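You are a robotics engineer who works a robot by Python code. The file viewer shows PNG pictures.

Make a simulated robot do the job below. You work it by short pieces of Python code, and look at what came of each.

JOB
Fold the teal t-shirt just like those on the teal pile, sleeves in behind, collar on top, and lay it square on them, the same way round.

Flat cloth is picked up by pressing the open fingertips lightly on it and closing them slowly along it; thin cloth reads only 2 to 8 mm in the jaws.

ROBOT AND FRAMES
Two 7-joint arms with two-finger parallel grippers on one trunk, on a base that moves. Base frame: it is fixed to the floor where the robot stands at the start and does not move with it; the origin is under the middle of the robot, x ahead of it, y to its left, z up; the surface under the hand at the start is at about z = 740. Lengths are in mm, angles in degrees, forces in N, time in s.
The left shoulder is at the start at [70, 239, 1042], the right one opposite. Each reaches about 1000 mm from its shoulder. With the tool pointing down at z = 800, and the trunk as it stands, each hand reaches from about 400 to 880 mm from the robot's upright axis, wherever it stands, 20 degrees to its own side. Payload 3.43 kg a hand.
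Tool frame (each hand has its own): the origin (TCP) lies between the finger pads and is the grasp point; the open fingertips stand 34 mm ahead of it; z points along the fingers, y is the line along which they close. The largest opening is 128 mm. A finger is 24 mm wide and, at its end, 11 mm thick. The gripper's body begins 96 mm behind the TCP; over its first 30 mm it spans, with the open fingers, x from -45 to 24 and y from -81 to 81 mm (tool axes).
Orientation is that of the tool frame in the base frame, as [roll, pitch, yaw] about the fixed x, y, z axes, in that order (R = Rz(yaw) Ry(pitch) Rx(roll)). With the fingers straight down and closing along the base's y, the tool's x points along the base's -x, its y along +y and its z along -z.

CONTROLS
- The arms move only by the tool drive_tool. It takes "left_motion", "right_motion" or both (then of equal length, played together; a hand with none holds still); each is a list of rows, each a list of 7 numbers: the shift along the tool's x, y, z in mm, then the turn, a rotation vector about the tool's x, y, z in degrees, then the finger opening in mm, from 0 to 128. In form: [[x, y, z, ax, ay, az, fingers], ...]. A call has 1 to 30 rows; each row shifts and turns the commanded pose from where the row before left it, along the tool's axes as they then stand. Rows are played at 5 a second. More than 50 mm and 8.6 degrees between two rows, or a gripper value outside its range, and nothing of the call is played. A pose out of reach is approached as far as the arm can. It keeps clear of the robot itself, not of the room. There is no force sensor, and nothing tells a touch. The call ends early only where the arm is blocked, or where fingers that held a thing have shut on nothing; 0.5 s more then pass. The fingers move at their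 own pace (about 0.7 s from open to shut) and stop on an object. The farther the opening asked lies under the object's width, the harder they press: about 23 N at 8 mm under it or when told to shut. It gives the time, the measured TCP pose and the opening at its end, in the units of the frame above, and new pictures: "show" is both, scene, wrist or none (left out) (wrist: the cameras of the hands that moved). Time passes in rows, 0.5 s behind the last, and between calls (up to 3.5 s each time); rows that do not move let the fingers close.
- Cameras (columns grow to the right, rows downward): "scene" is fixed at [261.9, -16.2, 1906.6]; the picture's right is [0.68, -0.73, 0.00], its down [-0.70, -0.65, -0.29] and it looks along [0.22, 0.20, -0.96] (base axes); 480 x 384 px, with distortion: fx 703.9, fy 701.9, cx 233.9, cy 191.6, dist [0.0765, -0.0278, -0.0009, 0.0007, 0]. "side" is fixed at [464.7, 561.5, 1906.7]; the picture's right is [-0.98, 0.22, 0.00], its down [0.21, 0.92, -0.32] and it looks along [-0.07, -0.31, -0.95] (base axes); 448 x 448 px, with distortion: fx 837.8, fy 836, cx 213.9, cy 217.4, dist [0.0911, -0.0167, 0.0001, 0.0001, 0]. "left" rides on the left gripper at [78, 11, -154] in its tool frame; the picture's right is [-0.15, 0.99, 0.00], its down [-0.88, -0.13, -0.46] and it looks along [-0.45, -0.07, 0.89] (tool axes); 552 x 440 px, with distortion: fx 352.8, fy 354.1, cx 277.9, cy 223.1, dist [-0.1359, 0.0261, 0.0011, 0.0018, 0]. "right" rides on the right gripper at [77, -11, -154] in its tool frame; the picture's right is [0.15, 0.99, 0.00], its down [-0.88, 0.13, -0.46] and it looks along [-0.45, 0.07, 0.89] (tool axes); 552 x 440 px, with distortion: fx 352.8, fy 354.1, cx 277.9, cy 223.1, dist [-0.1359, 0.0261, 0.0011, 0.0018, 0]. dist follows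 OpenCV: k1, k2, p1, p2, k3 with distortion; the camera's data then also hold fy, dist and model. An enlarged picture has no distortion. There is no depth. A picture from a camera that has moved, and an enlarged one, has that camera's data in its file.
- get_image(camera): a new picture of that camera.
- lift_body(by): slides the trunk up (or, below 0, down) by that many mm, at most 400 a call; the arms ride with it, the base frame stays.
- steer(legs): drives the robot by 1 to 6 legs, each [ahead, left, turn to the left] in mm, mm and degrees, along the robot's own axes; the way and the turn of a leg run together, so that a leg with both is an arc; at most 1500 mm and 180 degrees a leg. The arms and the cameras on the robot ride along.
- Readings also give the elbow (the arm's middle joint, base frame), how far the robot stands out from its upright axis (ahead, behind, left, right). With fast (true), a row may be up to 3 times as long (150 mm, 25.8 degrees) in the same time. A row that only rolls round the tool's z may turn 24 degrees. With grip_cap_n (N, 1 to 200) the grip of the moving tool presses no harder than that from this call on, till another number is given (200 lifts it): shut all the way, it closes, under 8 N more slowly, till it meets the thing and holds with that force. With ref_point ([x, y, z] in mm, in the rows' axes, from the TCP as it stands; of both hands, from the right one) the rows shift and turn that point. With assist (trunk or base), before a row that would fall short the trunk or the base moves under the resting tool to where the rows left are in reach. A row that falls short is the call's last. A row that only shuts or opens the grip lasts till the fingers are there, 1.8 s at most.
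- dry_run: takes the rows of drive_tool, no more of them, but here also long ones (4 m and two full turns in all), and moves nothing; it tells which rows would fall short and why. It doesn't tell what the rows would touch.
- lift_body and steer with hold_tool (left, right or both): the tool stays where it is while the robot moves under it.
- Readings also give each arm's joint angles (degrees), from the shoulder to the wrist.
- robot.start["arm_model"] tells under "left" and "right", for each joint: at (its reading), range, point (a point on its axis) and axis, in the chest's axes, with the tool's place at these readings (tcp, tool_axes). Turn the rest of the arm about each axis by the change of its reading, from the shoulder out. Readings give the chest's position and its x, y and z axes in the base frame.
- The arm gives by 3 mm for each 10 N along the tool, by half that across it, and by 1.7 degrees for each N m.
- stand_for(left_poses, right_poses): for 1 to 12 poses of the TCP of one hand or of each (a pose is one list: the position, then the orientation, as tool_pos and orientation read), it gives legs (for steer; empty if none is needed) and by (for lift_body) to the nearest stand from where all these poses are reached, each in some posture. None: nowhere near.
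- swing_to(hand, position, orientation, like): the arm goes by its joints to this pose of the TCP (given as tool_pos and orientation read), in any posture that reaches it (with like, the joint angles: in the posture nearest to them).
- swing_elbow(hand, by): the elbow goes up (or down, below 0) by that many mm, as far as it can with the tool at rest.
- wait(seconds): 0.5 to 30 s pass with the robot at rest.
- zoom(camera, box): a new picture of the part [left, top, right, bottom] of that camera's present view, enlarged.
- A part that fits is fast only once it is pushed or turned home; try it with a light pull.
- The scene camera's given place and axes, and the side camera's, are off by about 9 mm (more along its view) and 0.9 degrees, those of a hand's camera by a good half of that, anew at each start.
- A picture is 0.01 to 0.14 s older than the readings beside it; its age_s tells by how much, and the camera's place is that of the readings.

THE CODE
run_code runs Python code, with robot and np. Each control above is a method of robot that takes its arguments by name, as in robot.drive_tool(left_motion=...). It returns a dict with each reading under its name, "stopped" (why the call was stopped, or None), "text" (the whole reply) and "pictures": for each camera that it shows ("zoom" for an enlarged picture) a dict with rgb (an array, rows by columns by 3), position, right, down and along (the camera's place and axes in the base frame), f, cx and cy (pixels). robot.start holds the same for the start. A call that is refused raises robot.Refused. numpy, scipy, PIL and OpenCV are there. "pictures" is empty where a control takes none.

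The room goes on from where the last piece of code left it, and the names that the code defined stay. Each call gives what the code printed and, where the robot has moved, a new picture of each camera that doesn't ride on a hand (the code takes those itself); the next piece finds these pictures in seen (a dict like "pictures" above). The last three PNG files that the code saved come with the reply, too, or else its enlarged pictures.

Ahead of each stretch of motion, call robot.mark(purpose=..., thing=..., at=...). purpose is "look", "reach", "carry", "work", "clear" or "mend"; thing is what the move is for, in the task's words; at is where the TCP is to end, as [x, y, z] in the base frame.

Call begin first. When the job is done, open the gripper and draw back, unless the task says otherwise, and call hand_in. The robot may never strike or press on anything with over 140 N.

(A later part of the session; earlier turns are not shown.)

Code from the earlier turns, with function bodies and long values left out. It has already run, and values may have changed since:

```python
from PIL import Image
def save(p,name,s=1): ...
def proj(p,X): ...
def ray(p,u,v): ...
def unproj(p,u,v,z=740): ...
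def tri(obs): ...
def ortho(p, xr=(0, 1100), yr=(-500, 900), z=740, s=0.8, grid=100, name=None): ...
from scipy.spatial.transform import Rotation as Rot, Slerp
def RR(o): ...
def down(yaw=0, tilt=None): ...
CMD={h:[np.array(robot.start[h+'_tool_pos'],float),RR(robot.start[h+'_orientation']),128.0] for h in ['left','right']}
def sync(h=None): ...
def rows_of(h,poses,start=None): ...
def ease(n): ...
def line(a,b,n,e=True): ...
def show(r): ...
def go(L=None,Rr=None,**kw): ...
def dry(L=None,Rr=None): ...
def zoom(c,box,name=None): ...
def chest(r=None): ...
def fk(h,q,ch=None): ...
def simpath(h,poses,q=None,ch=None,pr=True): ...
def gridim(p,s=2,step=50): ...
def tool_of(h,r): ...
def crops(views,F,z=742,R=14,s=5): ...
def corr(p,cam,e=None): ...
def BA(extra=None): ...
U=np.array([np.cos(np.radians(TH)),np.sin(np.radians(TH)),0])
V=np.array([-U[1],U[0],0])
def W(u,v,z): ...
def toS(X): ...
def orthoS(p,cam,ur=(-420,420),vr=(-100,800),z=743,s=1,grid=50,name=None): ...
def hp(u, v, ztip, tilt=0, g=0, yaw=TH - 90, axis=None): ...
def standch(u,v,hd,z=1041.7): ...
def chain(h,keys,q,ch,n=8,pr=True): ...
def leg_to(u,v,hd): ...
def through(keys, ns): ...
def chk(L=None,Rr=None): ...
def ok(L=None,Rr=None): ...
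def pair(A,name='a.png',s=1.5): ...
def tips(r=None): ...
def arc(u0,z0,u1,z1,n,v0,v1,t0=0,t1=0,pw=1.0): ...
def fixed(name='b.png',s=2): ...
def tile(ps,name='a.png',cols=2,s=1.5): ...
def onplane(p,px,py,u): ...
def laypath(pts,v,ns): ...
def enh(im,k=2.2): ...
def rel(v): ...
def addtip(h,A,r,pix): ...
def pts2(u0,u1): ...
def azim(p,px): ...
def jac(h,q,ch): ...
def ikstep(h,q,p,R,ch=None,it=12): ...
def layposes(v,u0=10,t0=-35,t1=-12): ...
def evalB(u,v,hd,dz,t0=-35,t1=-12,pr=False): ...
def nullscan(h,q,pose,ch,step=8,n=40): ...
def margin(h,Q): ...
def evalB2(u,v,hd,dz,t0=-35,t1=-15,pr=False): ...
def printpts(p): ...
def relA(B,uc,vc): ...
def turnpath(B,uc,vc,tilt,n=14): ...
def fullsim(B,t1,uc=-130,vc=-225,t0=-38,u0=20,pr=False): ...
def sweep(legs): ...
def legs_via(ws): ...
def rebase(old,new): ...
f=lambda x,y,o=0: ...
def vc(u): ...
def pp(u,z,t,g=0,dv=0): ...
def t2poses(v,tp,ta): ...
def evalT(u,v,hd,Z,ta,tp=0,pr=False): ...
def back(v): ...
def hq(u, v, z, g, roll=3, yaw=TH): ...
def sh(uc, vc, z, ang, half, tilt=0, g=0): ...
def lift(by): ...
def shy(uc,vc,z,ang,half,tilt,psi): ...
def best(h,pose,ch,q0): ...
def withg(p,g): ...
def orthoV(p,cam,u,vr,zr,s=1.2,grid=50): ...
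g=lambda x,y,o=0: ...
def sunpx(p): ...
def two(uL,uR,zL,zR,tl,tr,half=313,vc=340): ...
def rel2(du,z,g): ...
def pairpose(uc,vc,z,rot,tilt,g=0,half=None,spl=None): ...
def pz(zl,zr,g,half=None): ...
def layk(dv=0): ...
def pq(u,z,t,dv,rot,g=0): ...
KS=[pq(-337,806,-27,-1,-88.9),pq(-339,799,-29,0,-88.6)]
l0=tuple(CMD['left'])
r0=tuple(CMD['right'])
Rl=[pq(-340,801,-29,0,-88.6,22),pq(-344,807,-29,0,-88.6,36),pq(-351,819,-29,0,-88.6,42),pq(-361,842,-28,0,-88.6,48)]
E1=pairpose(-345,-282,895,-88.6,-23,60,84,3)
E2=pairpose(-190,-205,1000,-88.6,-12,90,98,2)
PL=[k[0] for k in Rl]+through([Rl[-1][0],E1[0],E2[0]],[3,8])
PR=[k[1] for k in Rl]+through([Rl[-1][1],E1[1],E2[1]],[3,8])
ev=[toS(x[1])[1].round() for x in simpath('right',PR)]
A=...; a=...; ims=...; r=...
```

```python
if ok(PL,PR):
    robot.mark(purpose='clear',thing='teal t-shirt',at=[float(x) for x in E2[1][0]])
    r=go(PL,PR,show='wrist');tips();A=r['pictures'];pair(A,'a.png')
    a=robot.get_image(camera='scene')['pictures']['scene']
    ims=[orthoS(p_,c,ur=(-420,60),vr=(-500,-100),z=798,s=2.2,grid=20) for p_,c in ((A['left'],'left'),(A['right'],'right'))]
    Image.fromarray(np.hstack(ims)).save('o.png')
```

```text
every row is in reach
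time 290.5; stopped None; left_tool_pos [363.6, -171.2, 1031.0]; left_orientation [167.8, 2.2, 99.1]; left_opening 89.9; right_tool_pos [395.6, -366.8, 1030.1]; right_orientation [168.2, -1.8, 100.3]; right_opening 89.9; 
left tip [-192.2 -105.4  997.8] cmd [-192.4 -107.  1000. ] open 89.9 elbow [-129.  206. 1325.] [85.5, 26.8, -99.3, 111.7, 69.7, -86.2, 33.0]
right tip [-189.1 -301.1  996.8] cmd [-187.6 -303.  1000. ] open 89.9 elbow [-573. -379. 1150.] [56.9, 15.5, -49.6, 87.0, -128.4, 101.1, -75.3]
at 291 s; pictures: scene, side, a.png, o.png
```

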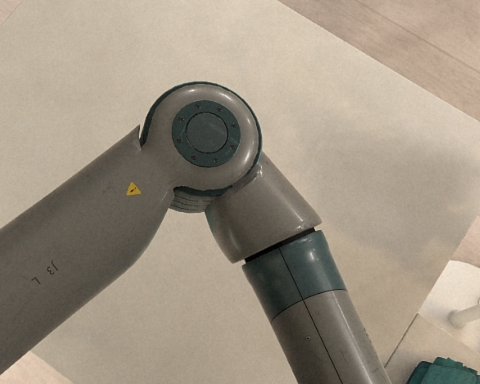

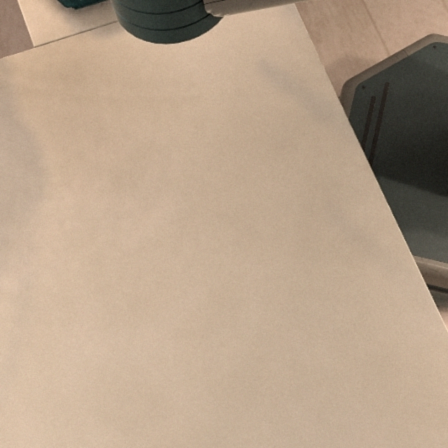

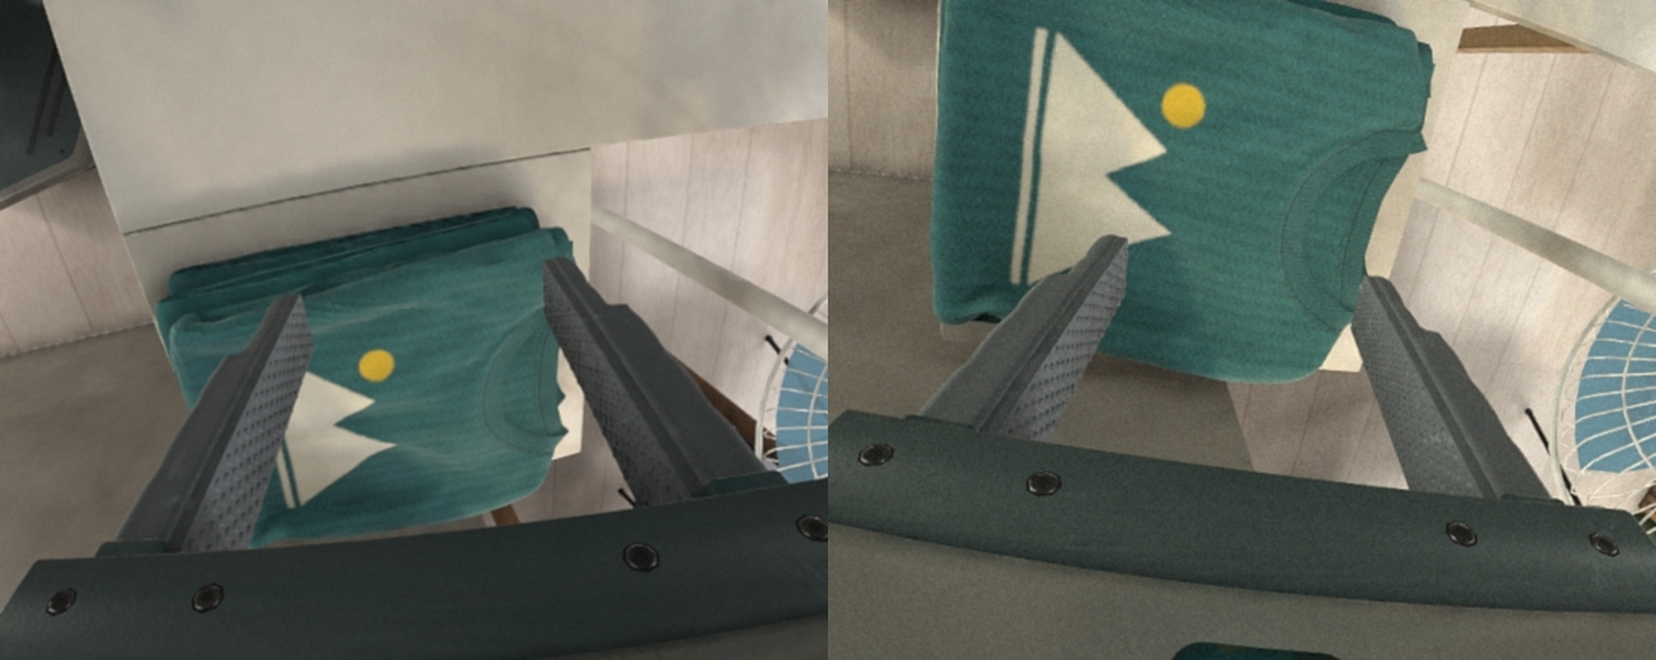

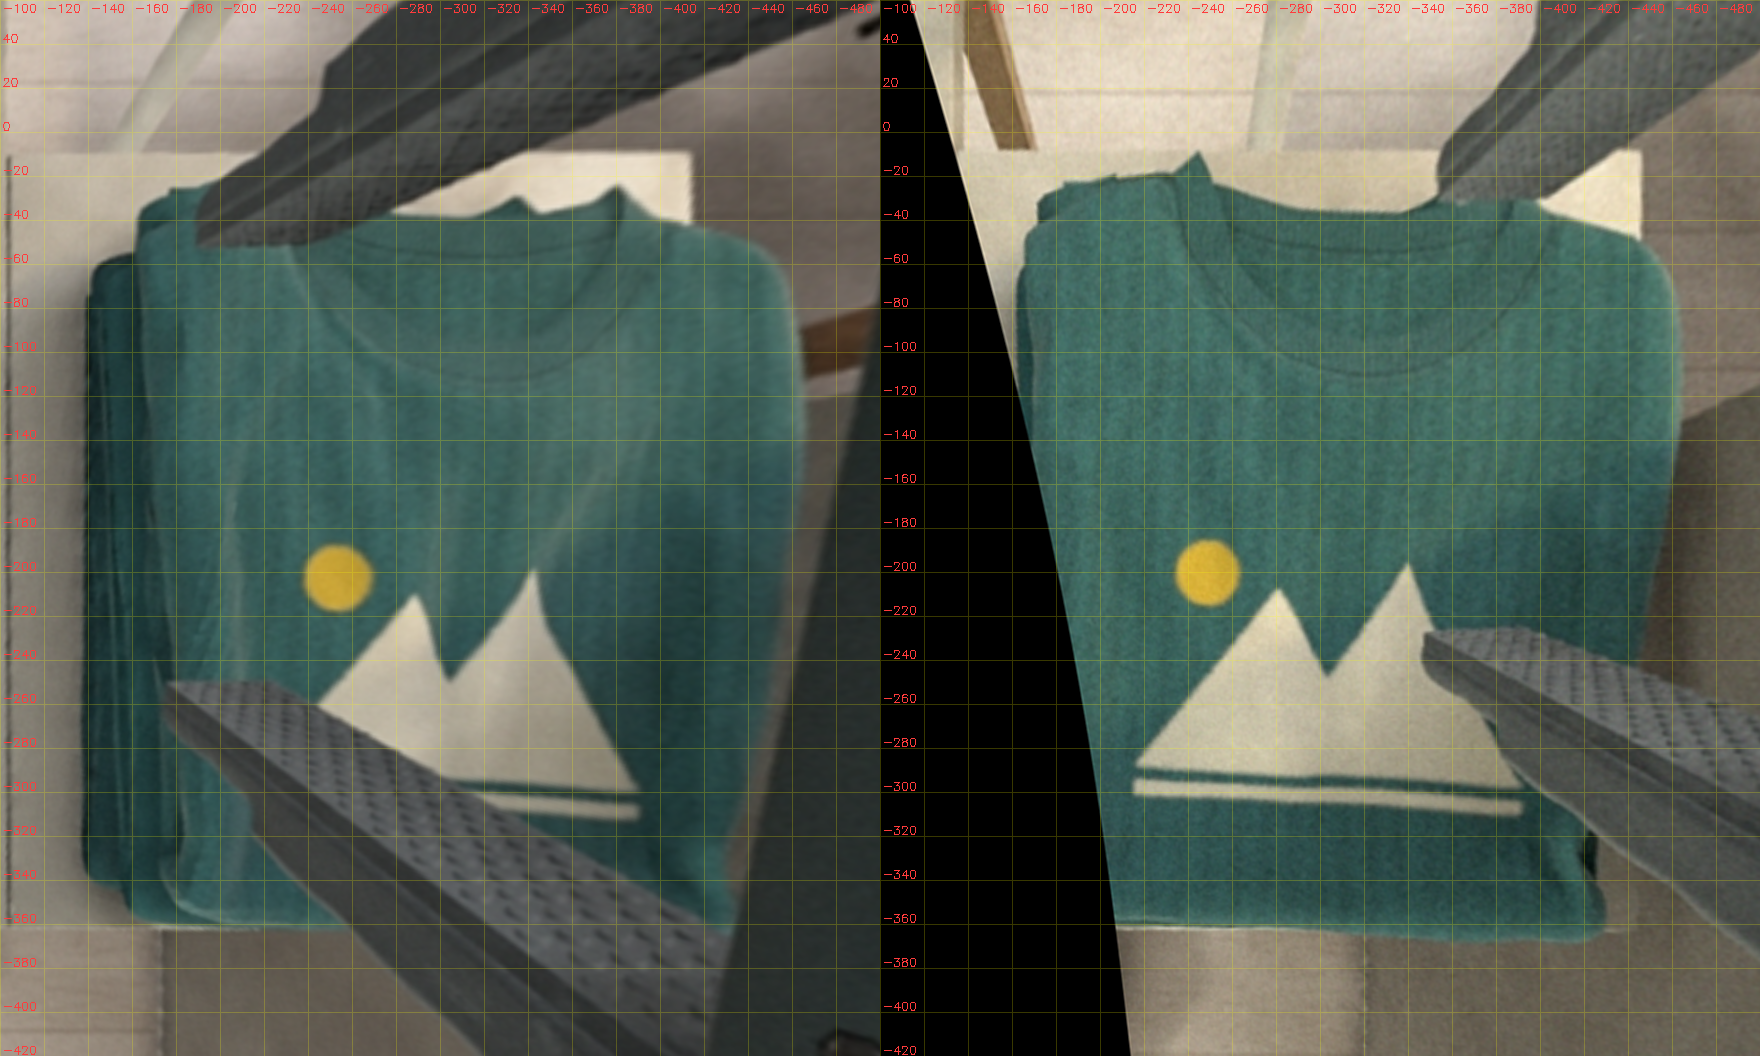

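```python
pl=corr(A['left'],'left');pr=corr(A['right'],'right')
for nm,(l_,r_) in dict(sun=((376,365),(1183,105)),peakL=((376,401),(1167,152)),valley=((335,425),(1106,174)),peakR=((399,445),(1172,233))).items():
    X,e=tri([(pl,*f(*l_)),(pr,*f(*r_,828))]);print(nm,toS(X).round(1),np.round(e,1))
l0=tuple(CMD['left']);r0=tuple(CMD['right'])
E=pairpose(-115,-310,1000,-90,0,70,95,1)
PL=line(l0,E[0],7);PR=line(r0,E[1],7)
chk(PL,PR);ok(PL,PR)
c,C=chest();qR=simpath('right',PR)[-1][0];qL=simpath('left',PL)[-1][0]
ch=(c-[0,0,185],C)
ks=[pairpose(-115,-310,786,-90,0,70,95,1),pairpose(-115,-294.6,786,-86.4,0,70,95,1),pairpose(-150,-270,930,-88,-6,70,95,1)]
chain('left',[k[0] for k in ks],qL,ch);chain('right',[k[1] for k in ks],qR,ch);
```

```text
sun [-202.4 -248.3  806.3] [1. 1.]
peakL [-208.7 -280.1  811.2] [0.7 0.7]
valley [-247.7 -302.3  801.5] [0.6 0.6]
peakR [-196.3 -337.4  806.3] [0.3 0.3]
left 7 step 24.4 2.2 elbow v 125.0 201.0 q [ 84.  15. -99.  72.  72. -85.   1.] [ 85.  26. -94. 108.  86. -82.  29.]
right 7 step 22.9 2.2 elbow v -376.0 -306.0 q [  59.   -2.  -53.   25. -128.   92. -103.] [  77.   14.  -50.   82. -127.  101.  -77.]
right hand would fall short: row 7 (row 7: the arm is stretched; short by 4.0 mm and 0.0 degrees; the last pose is in reach with the trunk moved by -50.0 mm; with assist the robot looks for a place from which the rows are in reach)
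right [  77.   -2.  -53.   25. -128.   92. -103.] elbow [ 158. -406. 1280.]
left [ 84.  15. -94.  72.  86. -82.   1.] elbow [ 390.   64. 1311.]
left [-115. -214.  820.] [ 82.  15. -94.  70.  84. -80.   1.] elb [-142.  122. 1110.] err 0.0
left [-121. -199.  820.] [ 82.  17. -95.  75.  84. -80.   7.] elb [-136.  138. 1110.] err 0.0
left [-157. -175.  964.] [ 94.  21. -92.  92.  87. -91.  18.] elb [-123.  162. 1199.] err 0.0
right [-115. -406.  820.] [  76.   -4.  -53.   19. -128.   88. -106.] elb [-430. -293. 1091.] err 0.0
right [-109. -390.  820.] [  76.   -4.  -54.   20. -128.   88. -108.] elb [-428. -287. 1089.] err 0.0
right [-150. -366.  964.] [  74.   10.  -48.   64. -124.  108.  -86.] elb [-490. -374. 1077.] err 0.0
at 291 s; pictures: scene, side
```

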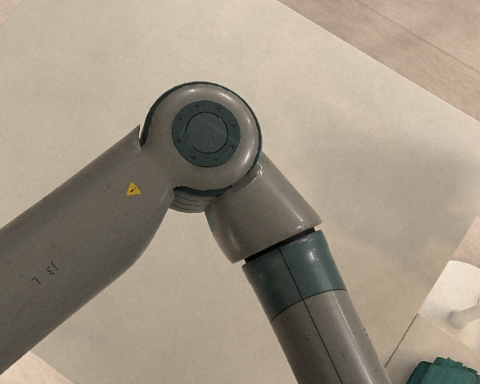

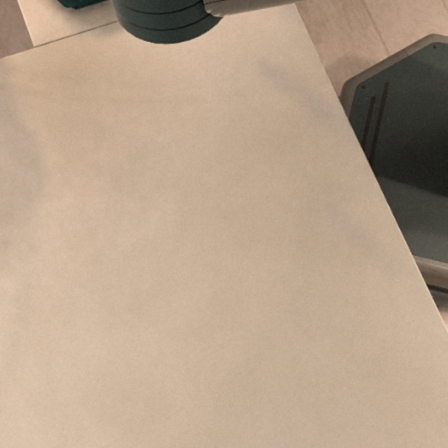

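```python
def sq(z,g=14,th=0.,zr=None):
    c0=np.array([-360,-302.]);c=c0+Rot.from_euler('z',th,degrees=True).apply([-100-c0[0],-309-c0[1],0])[:2]
    return pairpose(c[0],c[1],z,-90+th,-20,g,96,1)[0],pairpose(c[0],c[1],z if zr is None else zr,-90+th,-20,g,96,1)[1]
l0=tuple(CMD['left']);r0=tuple(CMD['right'])
M=pairpose(-120,-290,900,-89.6,-18,35,96,1)
PL=through([l0,M[0],sq(818)[0],sq(794)[0]],[6,5,4]);PR=through([r0,M[1],sq(818)[1],sq(794)[1]],[6,5,4])
chk(PL,PR)
if ok(PL,PR):
    robot.mark(purpose='mend',thing='teal t-shirt',at=[float(x) for x in sq(792,14,3.6)[1][0]])
    r=go(PL,PR,show='wrist');tips();A=r['pictures'];pair(A,'a.png')
```

```text
left 15 step 30.1 1.3 elbow v 94.0 189.0 q [  70.    8. -107.   65.   57.  -85.   16.] [  84.   24. -100.  105.   69.  -67.   30.]
right 15 step 28.9 1.3 elbow v -377.0 -308.0 q [  56.    3.  -50.   31. -133.   59. -107.] [  57.   15.  -49.   81. -130.   97.  -79.]
every row is in reach
time 294.1; stopped None; left_tool_pos [467.1, -264.8, 826.4]; left_orientation [159.9, 0.9, 98.0]; left_opening 13.6; right_tool_pos [493.2, -455.3, 825.8]; right_orientation [159.9, -0.9, 98.6]; right_opening 13.6; 
left tip [ -98.9 -212.4  794.5] cmd [-100. -213.  794.] open 13.6 elbow [-199.   94. 1208.] [70.4, 8.4, -107.6, 65.6, 56.7, -67.4, 16.7]
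right tip [-100.5 -403.5  793.9] cmd [-100. -405.  794.] open 13.6 elbow [-522. -316. 1141.] [56.5, 4.7, -52.0, 34.1, -129.6, 59.0, -104.8]
at 294 s; pictures: scene, side, a.png
```

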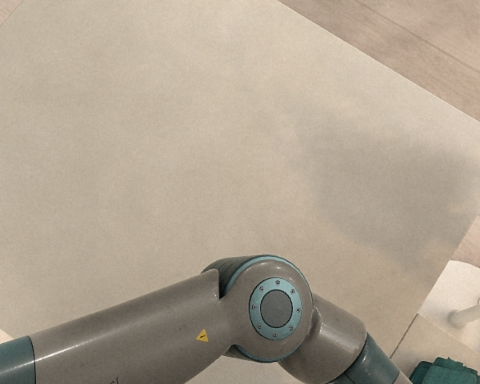

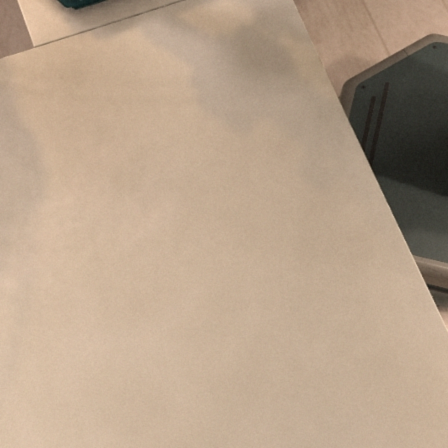

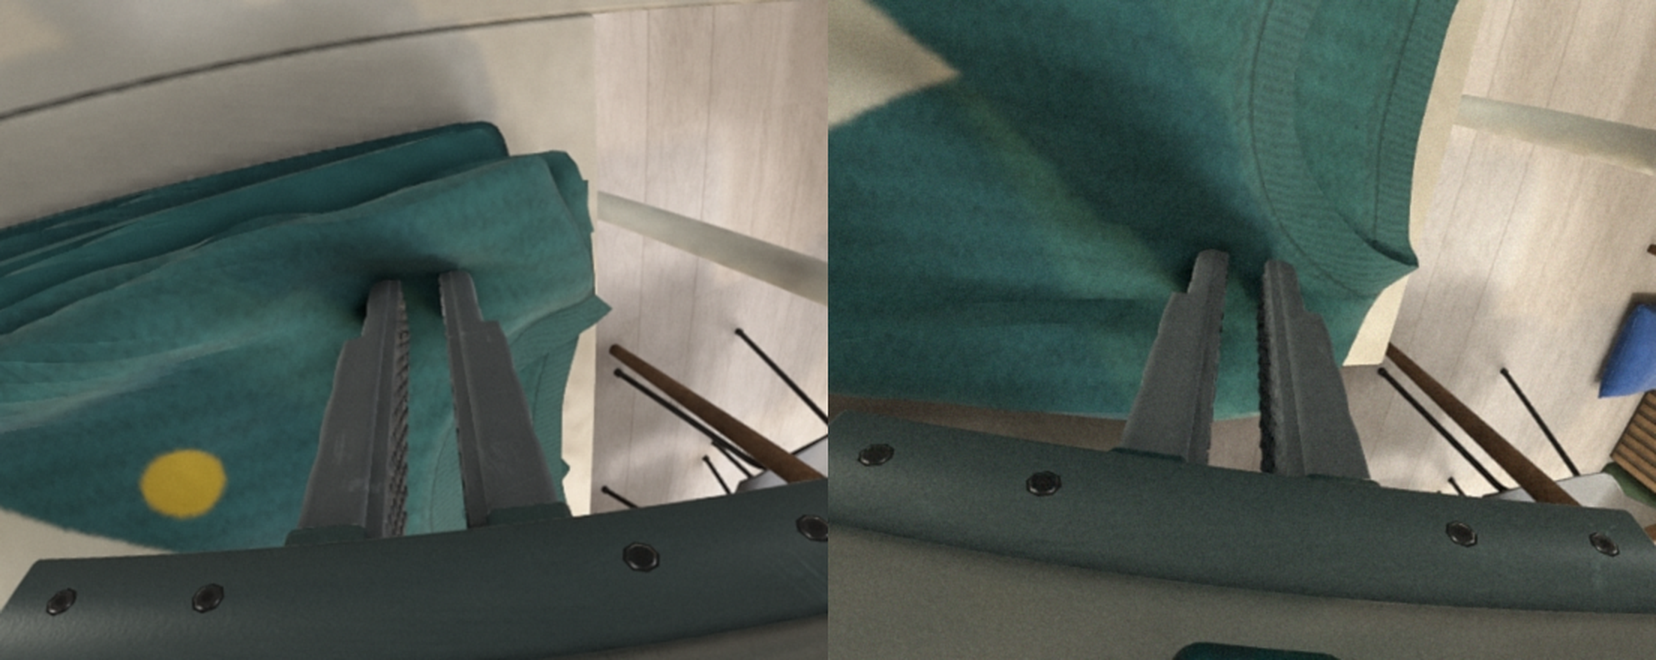

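```python
A0=A
ks=[sq(794,14,3.7*t) for t in ease(6)]
r=go([k[0] for k in ks],[k[1] for k in ks],show='wrist');tips();A=r['pictures'];pair(A,'a.png')
ims=[orthoS(P_[c],c,ur=(-260,20),vr=(-500,-100),z=798,s=2.2,grid=20) for P_ in (A0,A) for c in ('left','right')]
Image.fromarray(np.vstack([np.hstack(ims[:2]),np.hstack(ims[2:])])).save('o.png')
```

```text
time 295.8; stopped None; left_tool_pos [458.6, -251.9, 826.1]; left_orientation [159.7, 1.3, 101.4]; left_opening 13.6; right_tool_pos [497.3, -441.0, 825.4]; right_orientation [160.1, -0.8, 102.5]; right_opening 13.9; 
left tip [-105.3 -197.9  794.2] cmd [-106.3 -196.4  794. ] open 13.6 elbow [-194.  104. 1207.] [70.2, 10.0, -107.4, 69.3, 55.2, -69.4, 22.1]
right tip [ -94.6 -389.2  793.4] cmd [ -93.9 -388.   794. ] open 13.9 elbow [-515. -309. 1143.] [56.9, 3.4, -52.4, 32.7, -128.5, 59.1, -108.8]
at 296 s; pictures: scene, side, a.png, o.png
```

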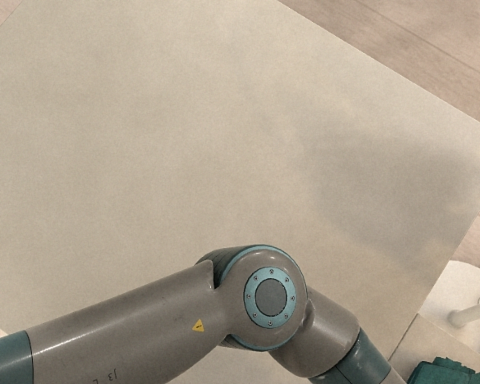

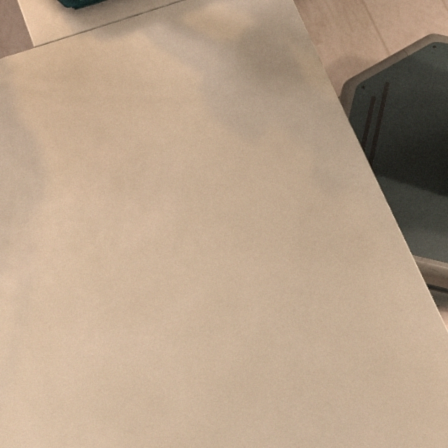

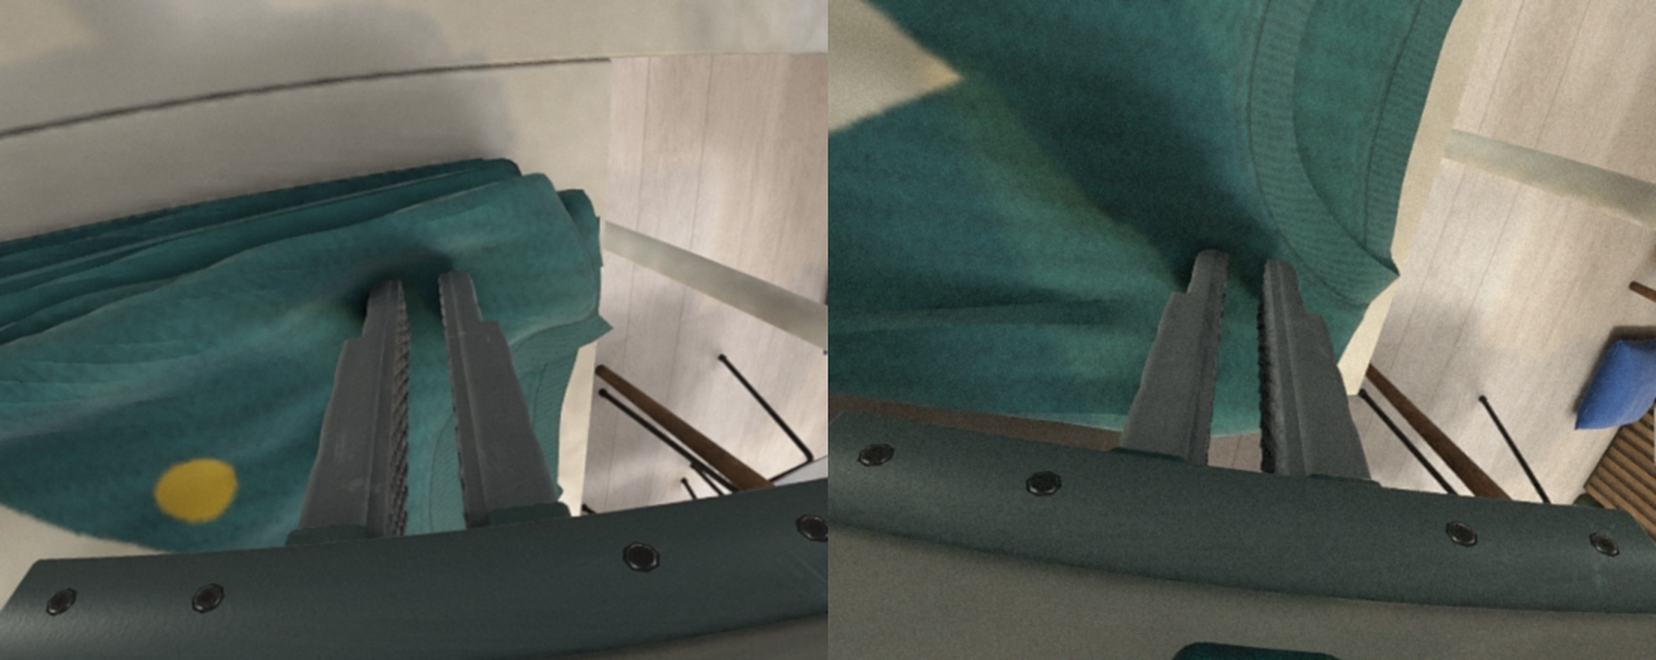

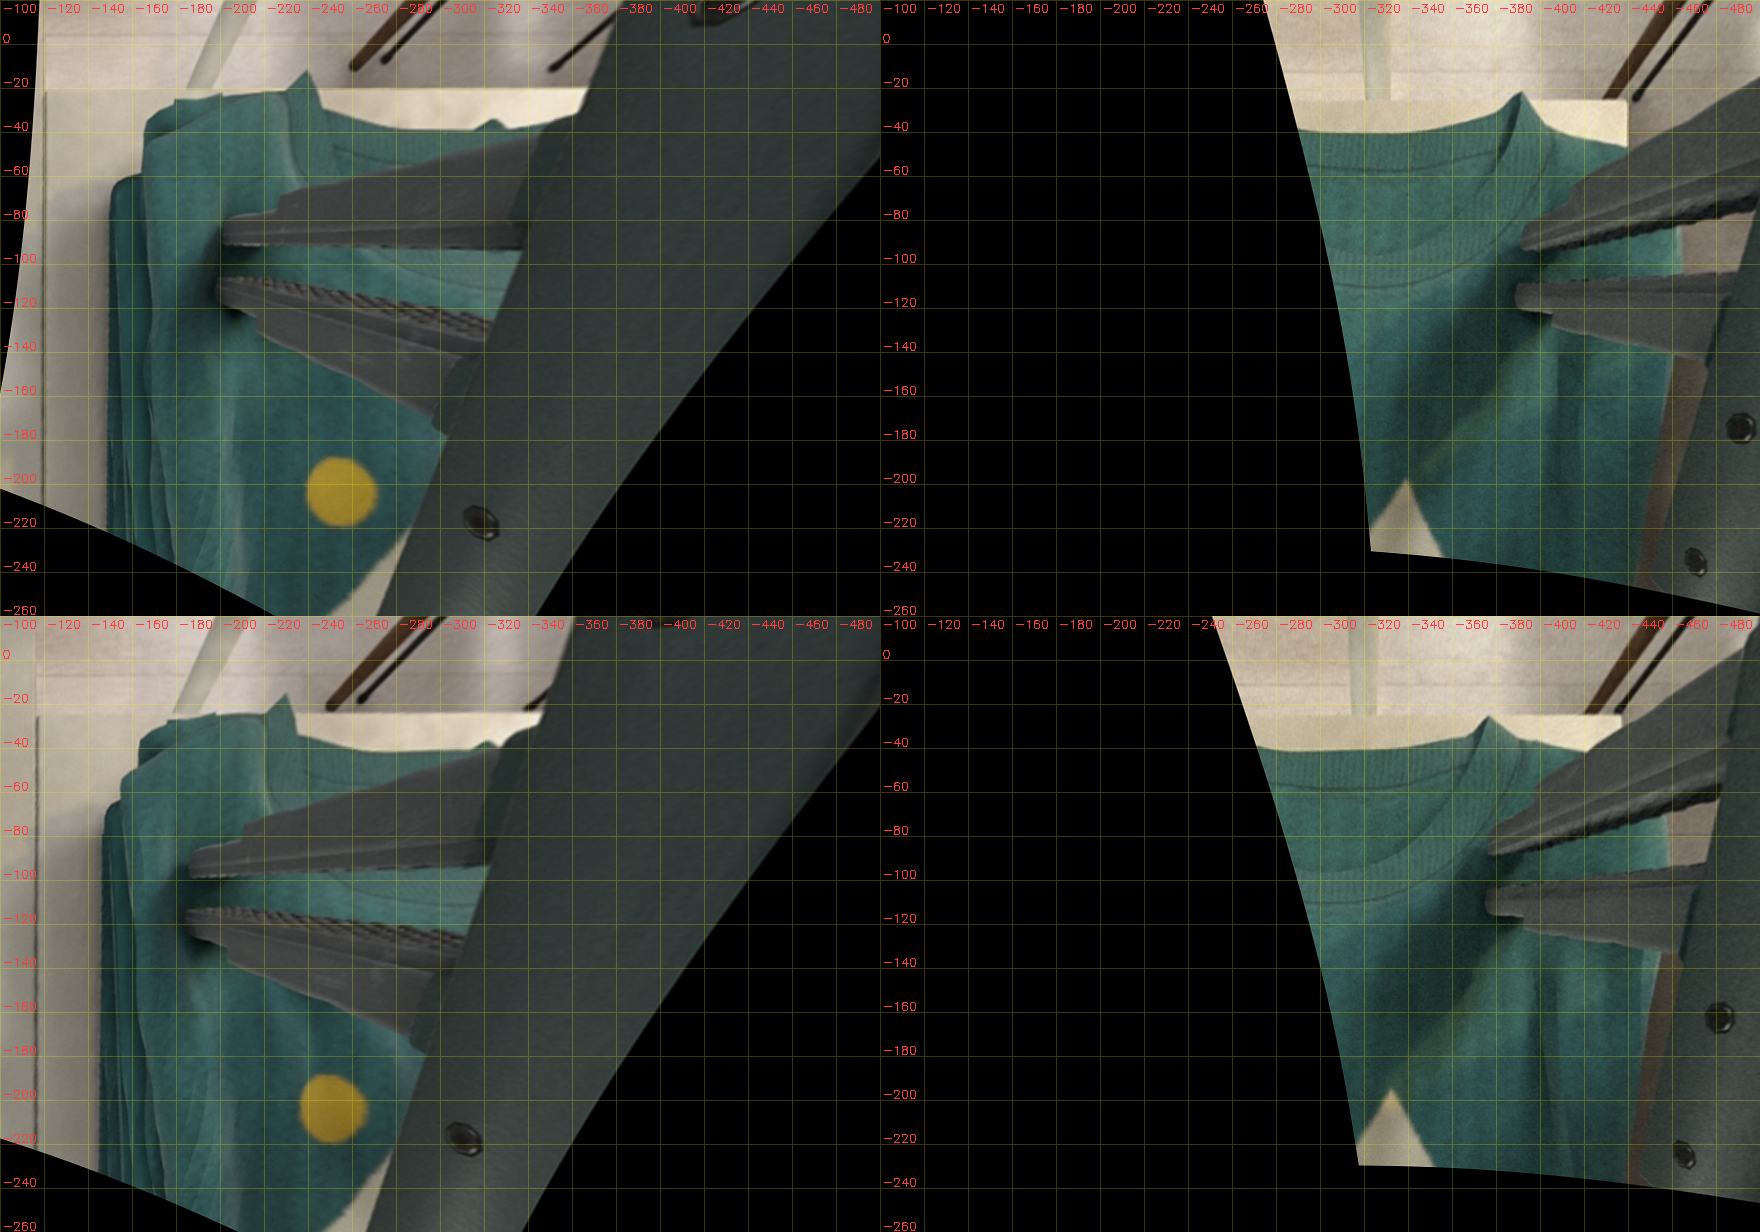

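```python
l0=tuple(CMD['left']);r0=tuple(CMD['right'])
l1=(l0[0]+8*V-1*U,l0[1],14);r1=(r0[0]+16*V+2*U,r0[1],14)
PL=line(l0,l1,5);PR=line(r0,r1,5)
r=go(PL,PR,show='wrist');tips();A1=r['pictures']
ims=[orthoS(A1[c],c,ur=(-260,20),vr=(-500,-100),z=798,s=2.2,grid=20) for c in ('left','right')]
Image.fromarray(np.hstack(ims)).save('o.png');pair(A1,'a.png')
l2=(l1[0]+[0,0,30],l1[1],14);r2=(r1[0]+[0,0,30],r1[1],14)
E2=pairpose(-150,-215,1030,-88.6,-10,100,98,2)
PL=through([l1,l2,E2[0]],[3,9]);PR=through([r1,r2,E2[1]],[3,9])
chk(PL,PR);ok(PL,PR)
```

```text
time 297.2; stopped None; left_tool_pos [456.6, -244.2, 825.8]; left_orientation [159.7, 1.2, 101.4]; left_opening 13.6; right_tool_pos [497.1, -424.7, 825.5]; right_orientation [160.0, -0.7, 102.5]; right_opening 13.6; 
left tip [-106.1 -189.9  793.9] cmd [-107.3 -188.4  794. ] open 13.6 elbow [-191.  112. 1207.] [70.1, 11.1, -107.5, 71.1, 54.7, -69.8, 22.9]
right tip [ -92.4 -373.1  793.6] cmd [ -91.9 -372.   794. ] open 13.6 elbow [-519. -307. 1137.] [55.9, 3.6, -53.4, 36.3, -129.7, 59.9, -105.5]
left 12 step 35.4 1.9 elbow v 112.0 215.0 q [  71.   11. -107.   71.   56.  -85.   22.] [ 88.  28. -97. 104.  76. -70.  24.]
right 12 step 34.9 1.9 elbow v -369.0 -307.0 q [  56.    3.  -54.   36. -130.   61. -105.] [  65.   11.  -52.   74. -125.  100.  -79.]
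every row is in reach
at 298 s; pictures: scene, side, o.png, a.png
```

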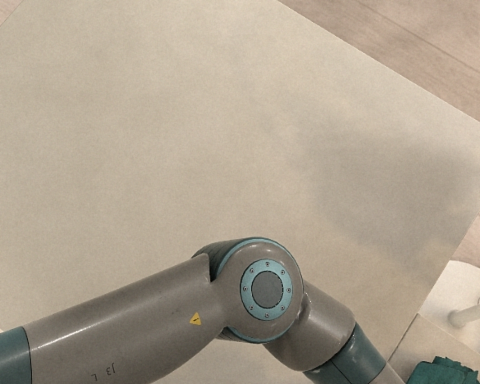

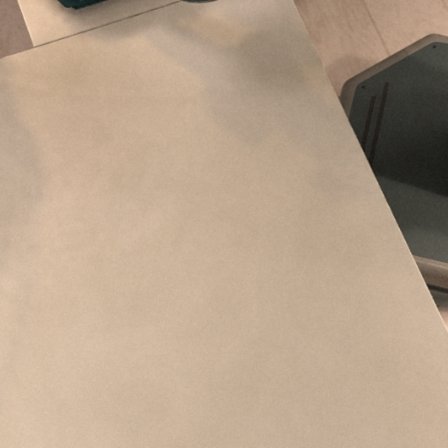

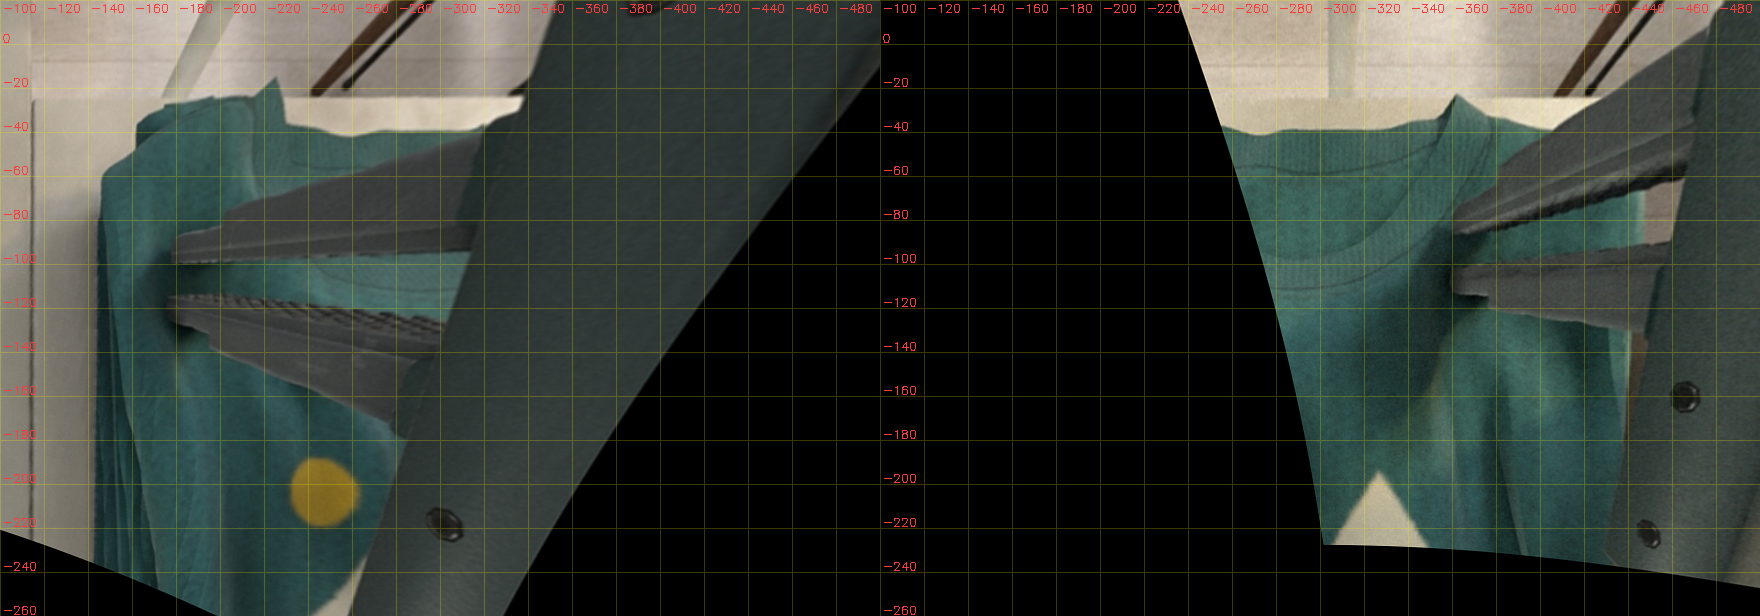

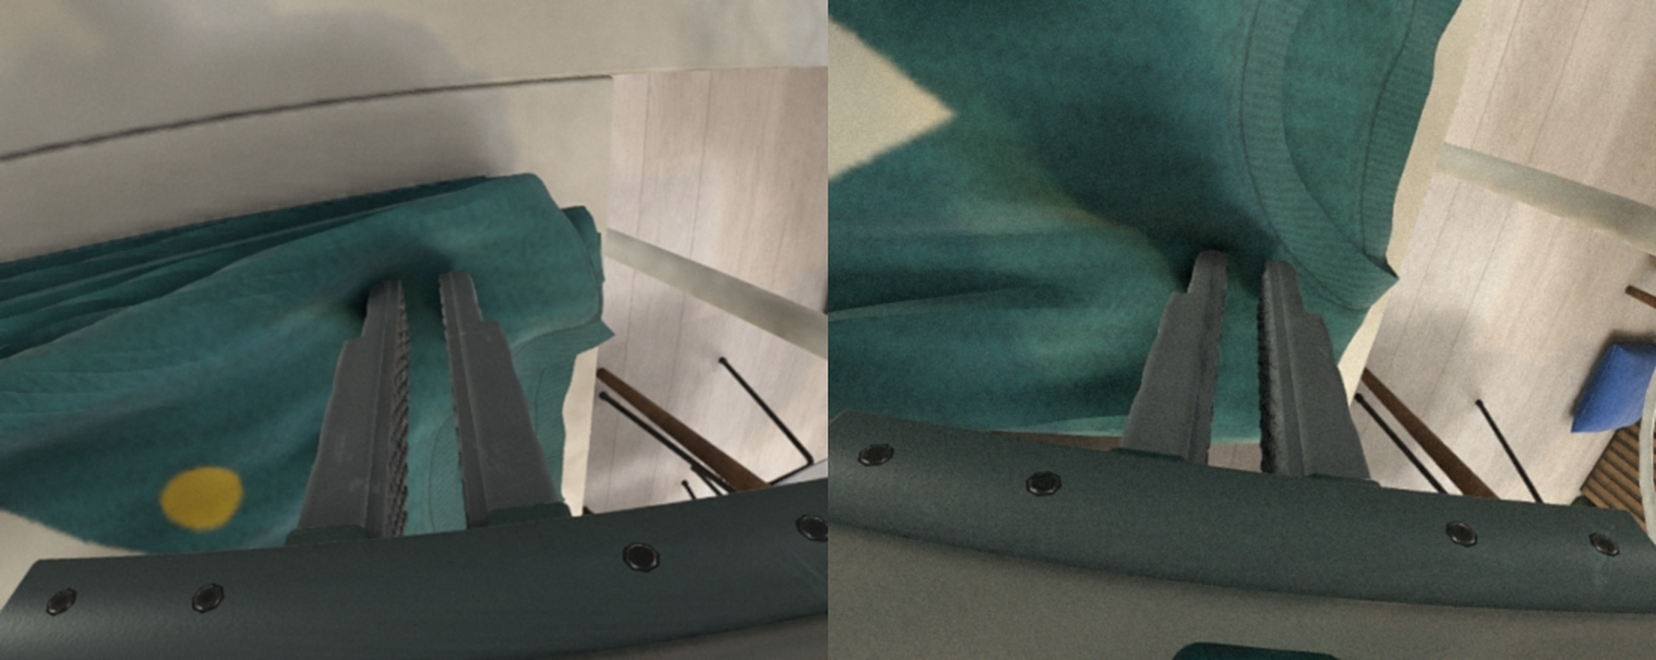

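```python
E2=pairpose(-125,-215,1020,-88.6,-8,110,98,2)
PL=through([l1,l2,E2[0]],[3,9]);PR=through([r1,r2,E2[1]],[3,9])
chk(PL,PR)
if ok(PL,PR):
    robot.mark(purpose='clear',thing='teal t-shirt',at=[float(x) for x in E2[1][0]])
    r=go(PL,PR,show='wrist');tips();A=r['pictures'];pair(A,'a.png')
    ims=[orthoS(p_,c,ur=(-420,60),vr=(-500,-100),z=800,s=2.2,grid=20) for p_,c in ((A['left'],'left'),(A['right'],'right'))]
    Image.fromarray(np.hstack(ims)).save('o.png')
```

```text
left 12 step 33.0 2.3 elbow v 112.0 222.0 q [  71.   11. -107.   71.   56.  -83.   18.] [ 87.  29. -97.  99.  77. -70.  23.]
right 12 step 32.3 2.3 elbow v -349.0 -307.0 q [  56.    3.  -54.   36. -130.   61. -105.] [  67.    8.  -53.   64. -126.   98.  -82.]
every row is in reach
time 301.3; stopped None; left_tool_pos [431.8, -171.6, 1051.5]; left_orientation [171.7, 2.0, 99.4]; left_opening 110.0; right_tool_pos [464.2, -367.1, 1050.7]; right_orientation [171.7, -1.8, 100.1]; right_opening 110.4; 
left tip [-127.1 -115.6 1017.9] cmd [-127.4 -117.  1020. ] open 110.0 elbow [-124.  222. 1342.] [88.4, 29.1, -97.8, 100.4, 77.5, -82.8, 18.9]
right tip [-123.3 -311.4 1017.1] cmd [-122.6 -313.  1020. ] open 110.4 elbow [-507. -347. 1202.] [65.9, 7.0, -51.0, 66.2, -127.9, 99.6, -82.3]
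at 301 s; pictures: scene, side, a.png, o.png
```

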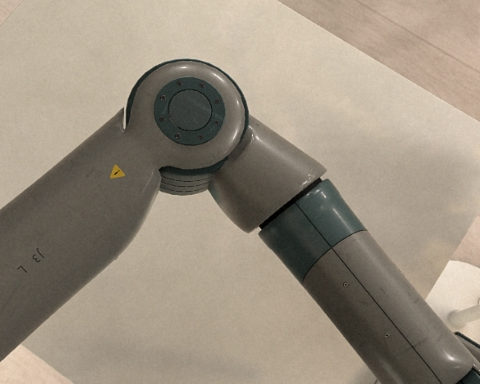

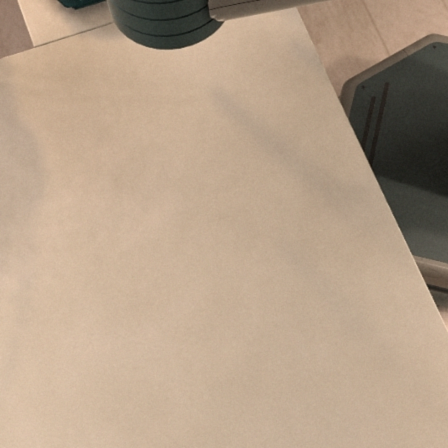

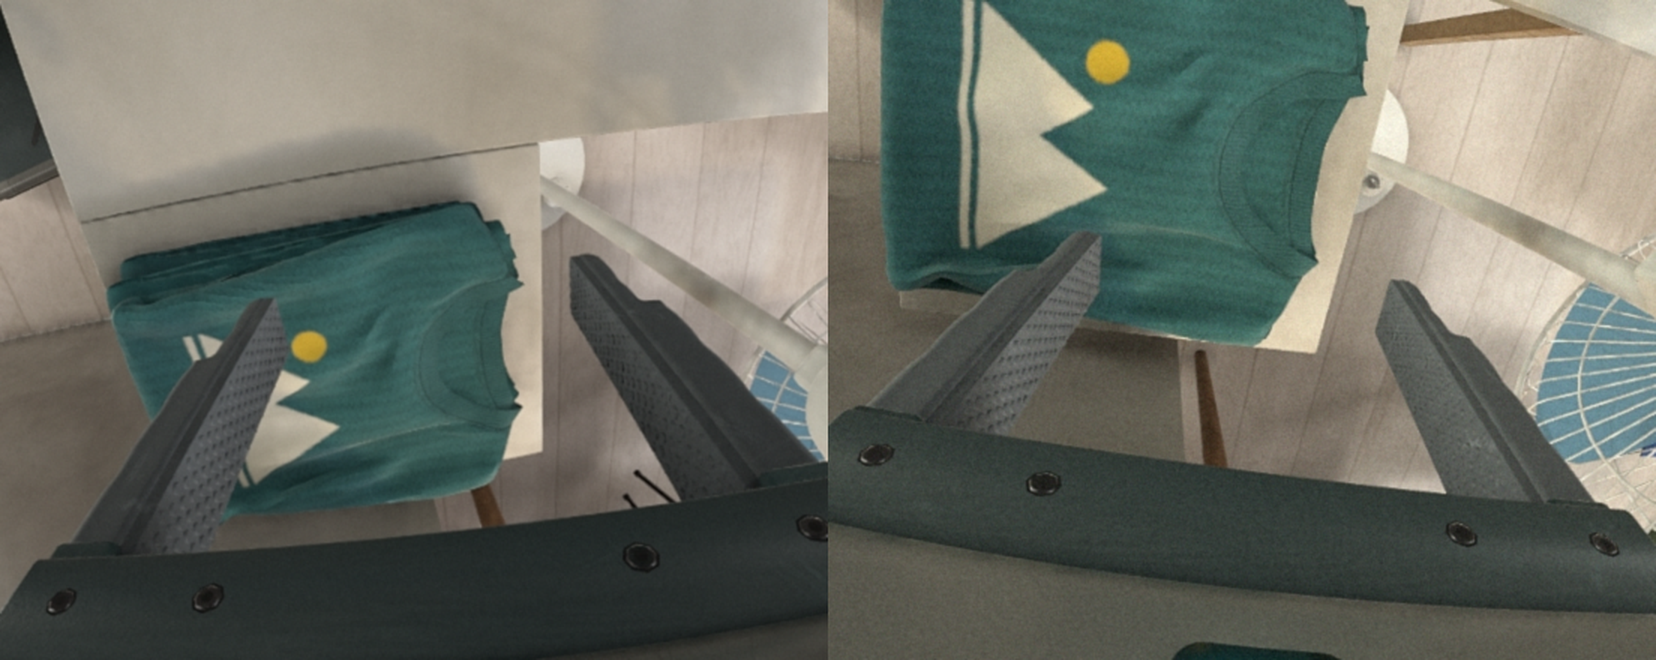

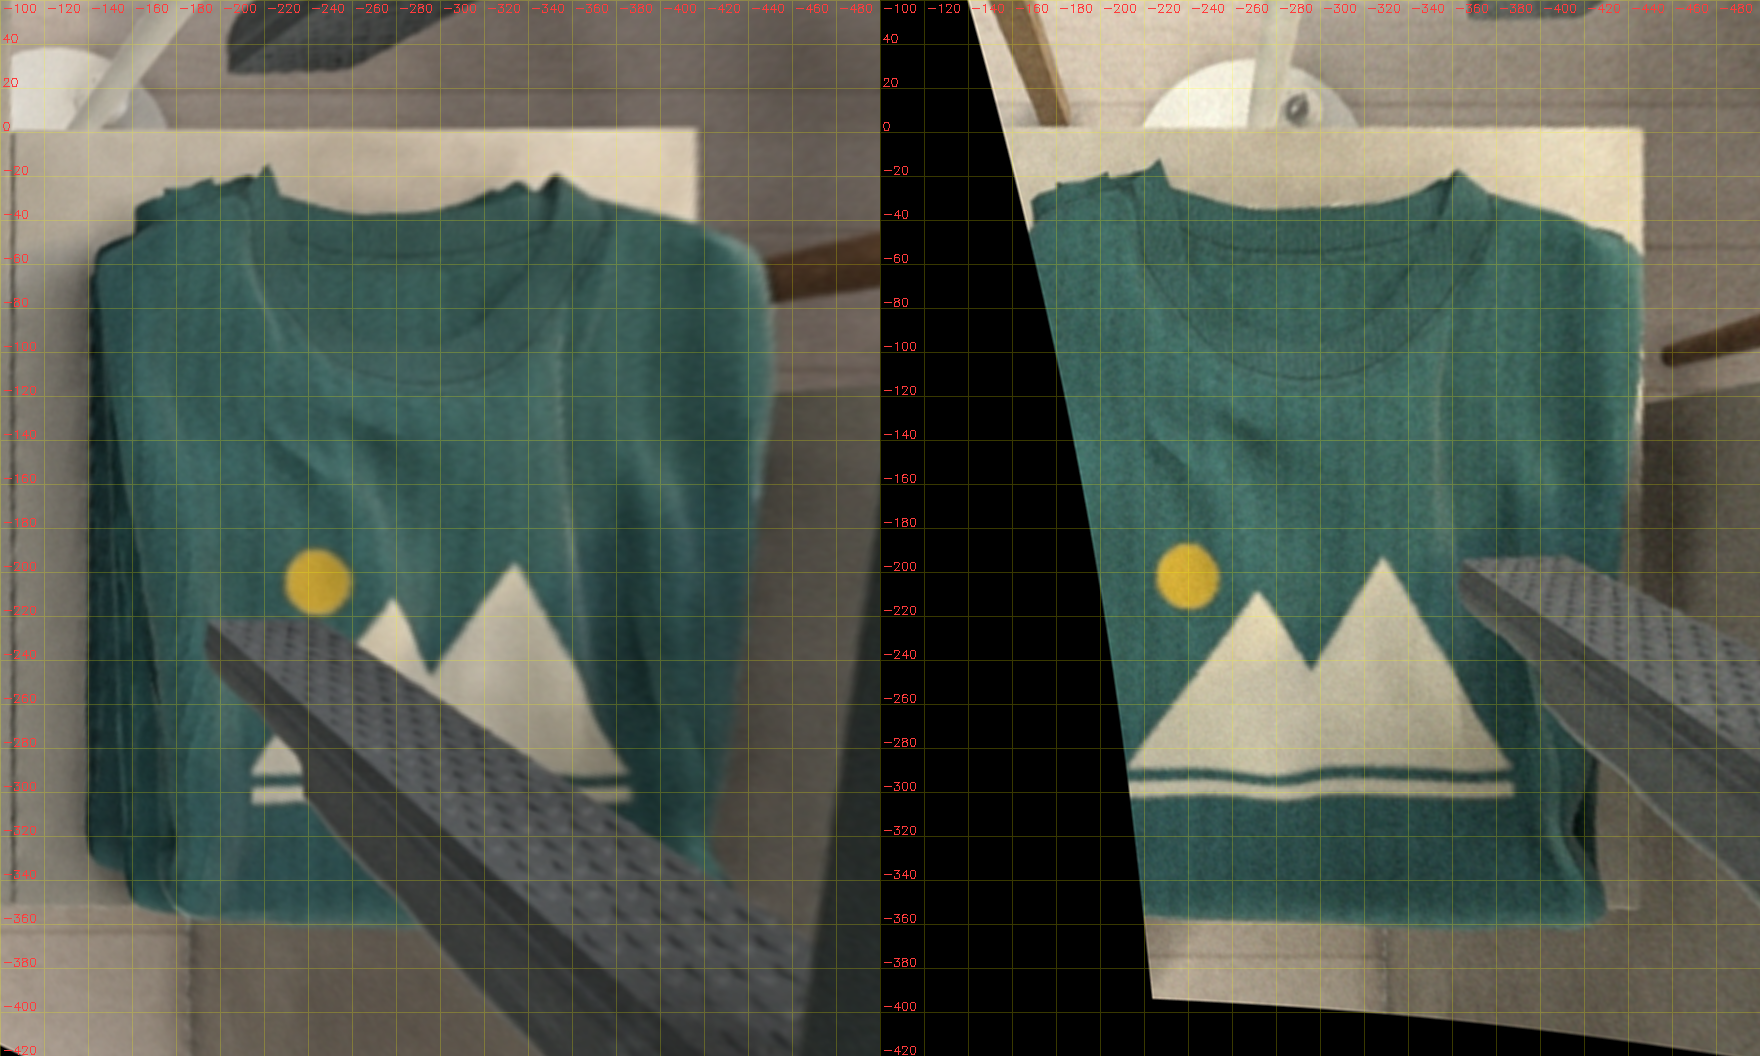

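Request:
hand_in()

```text
Handed in.
```

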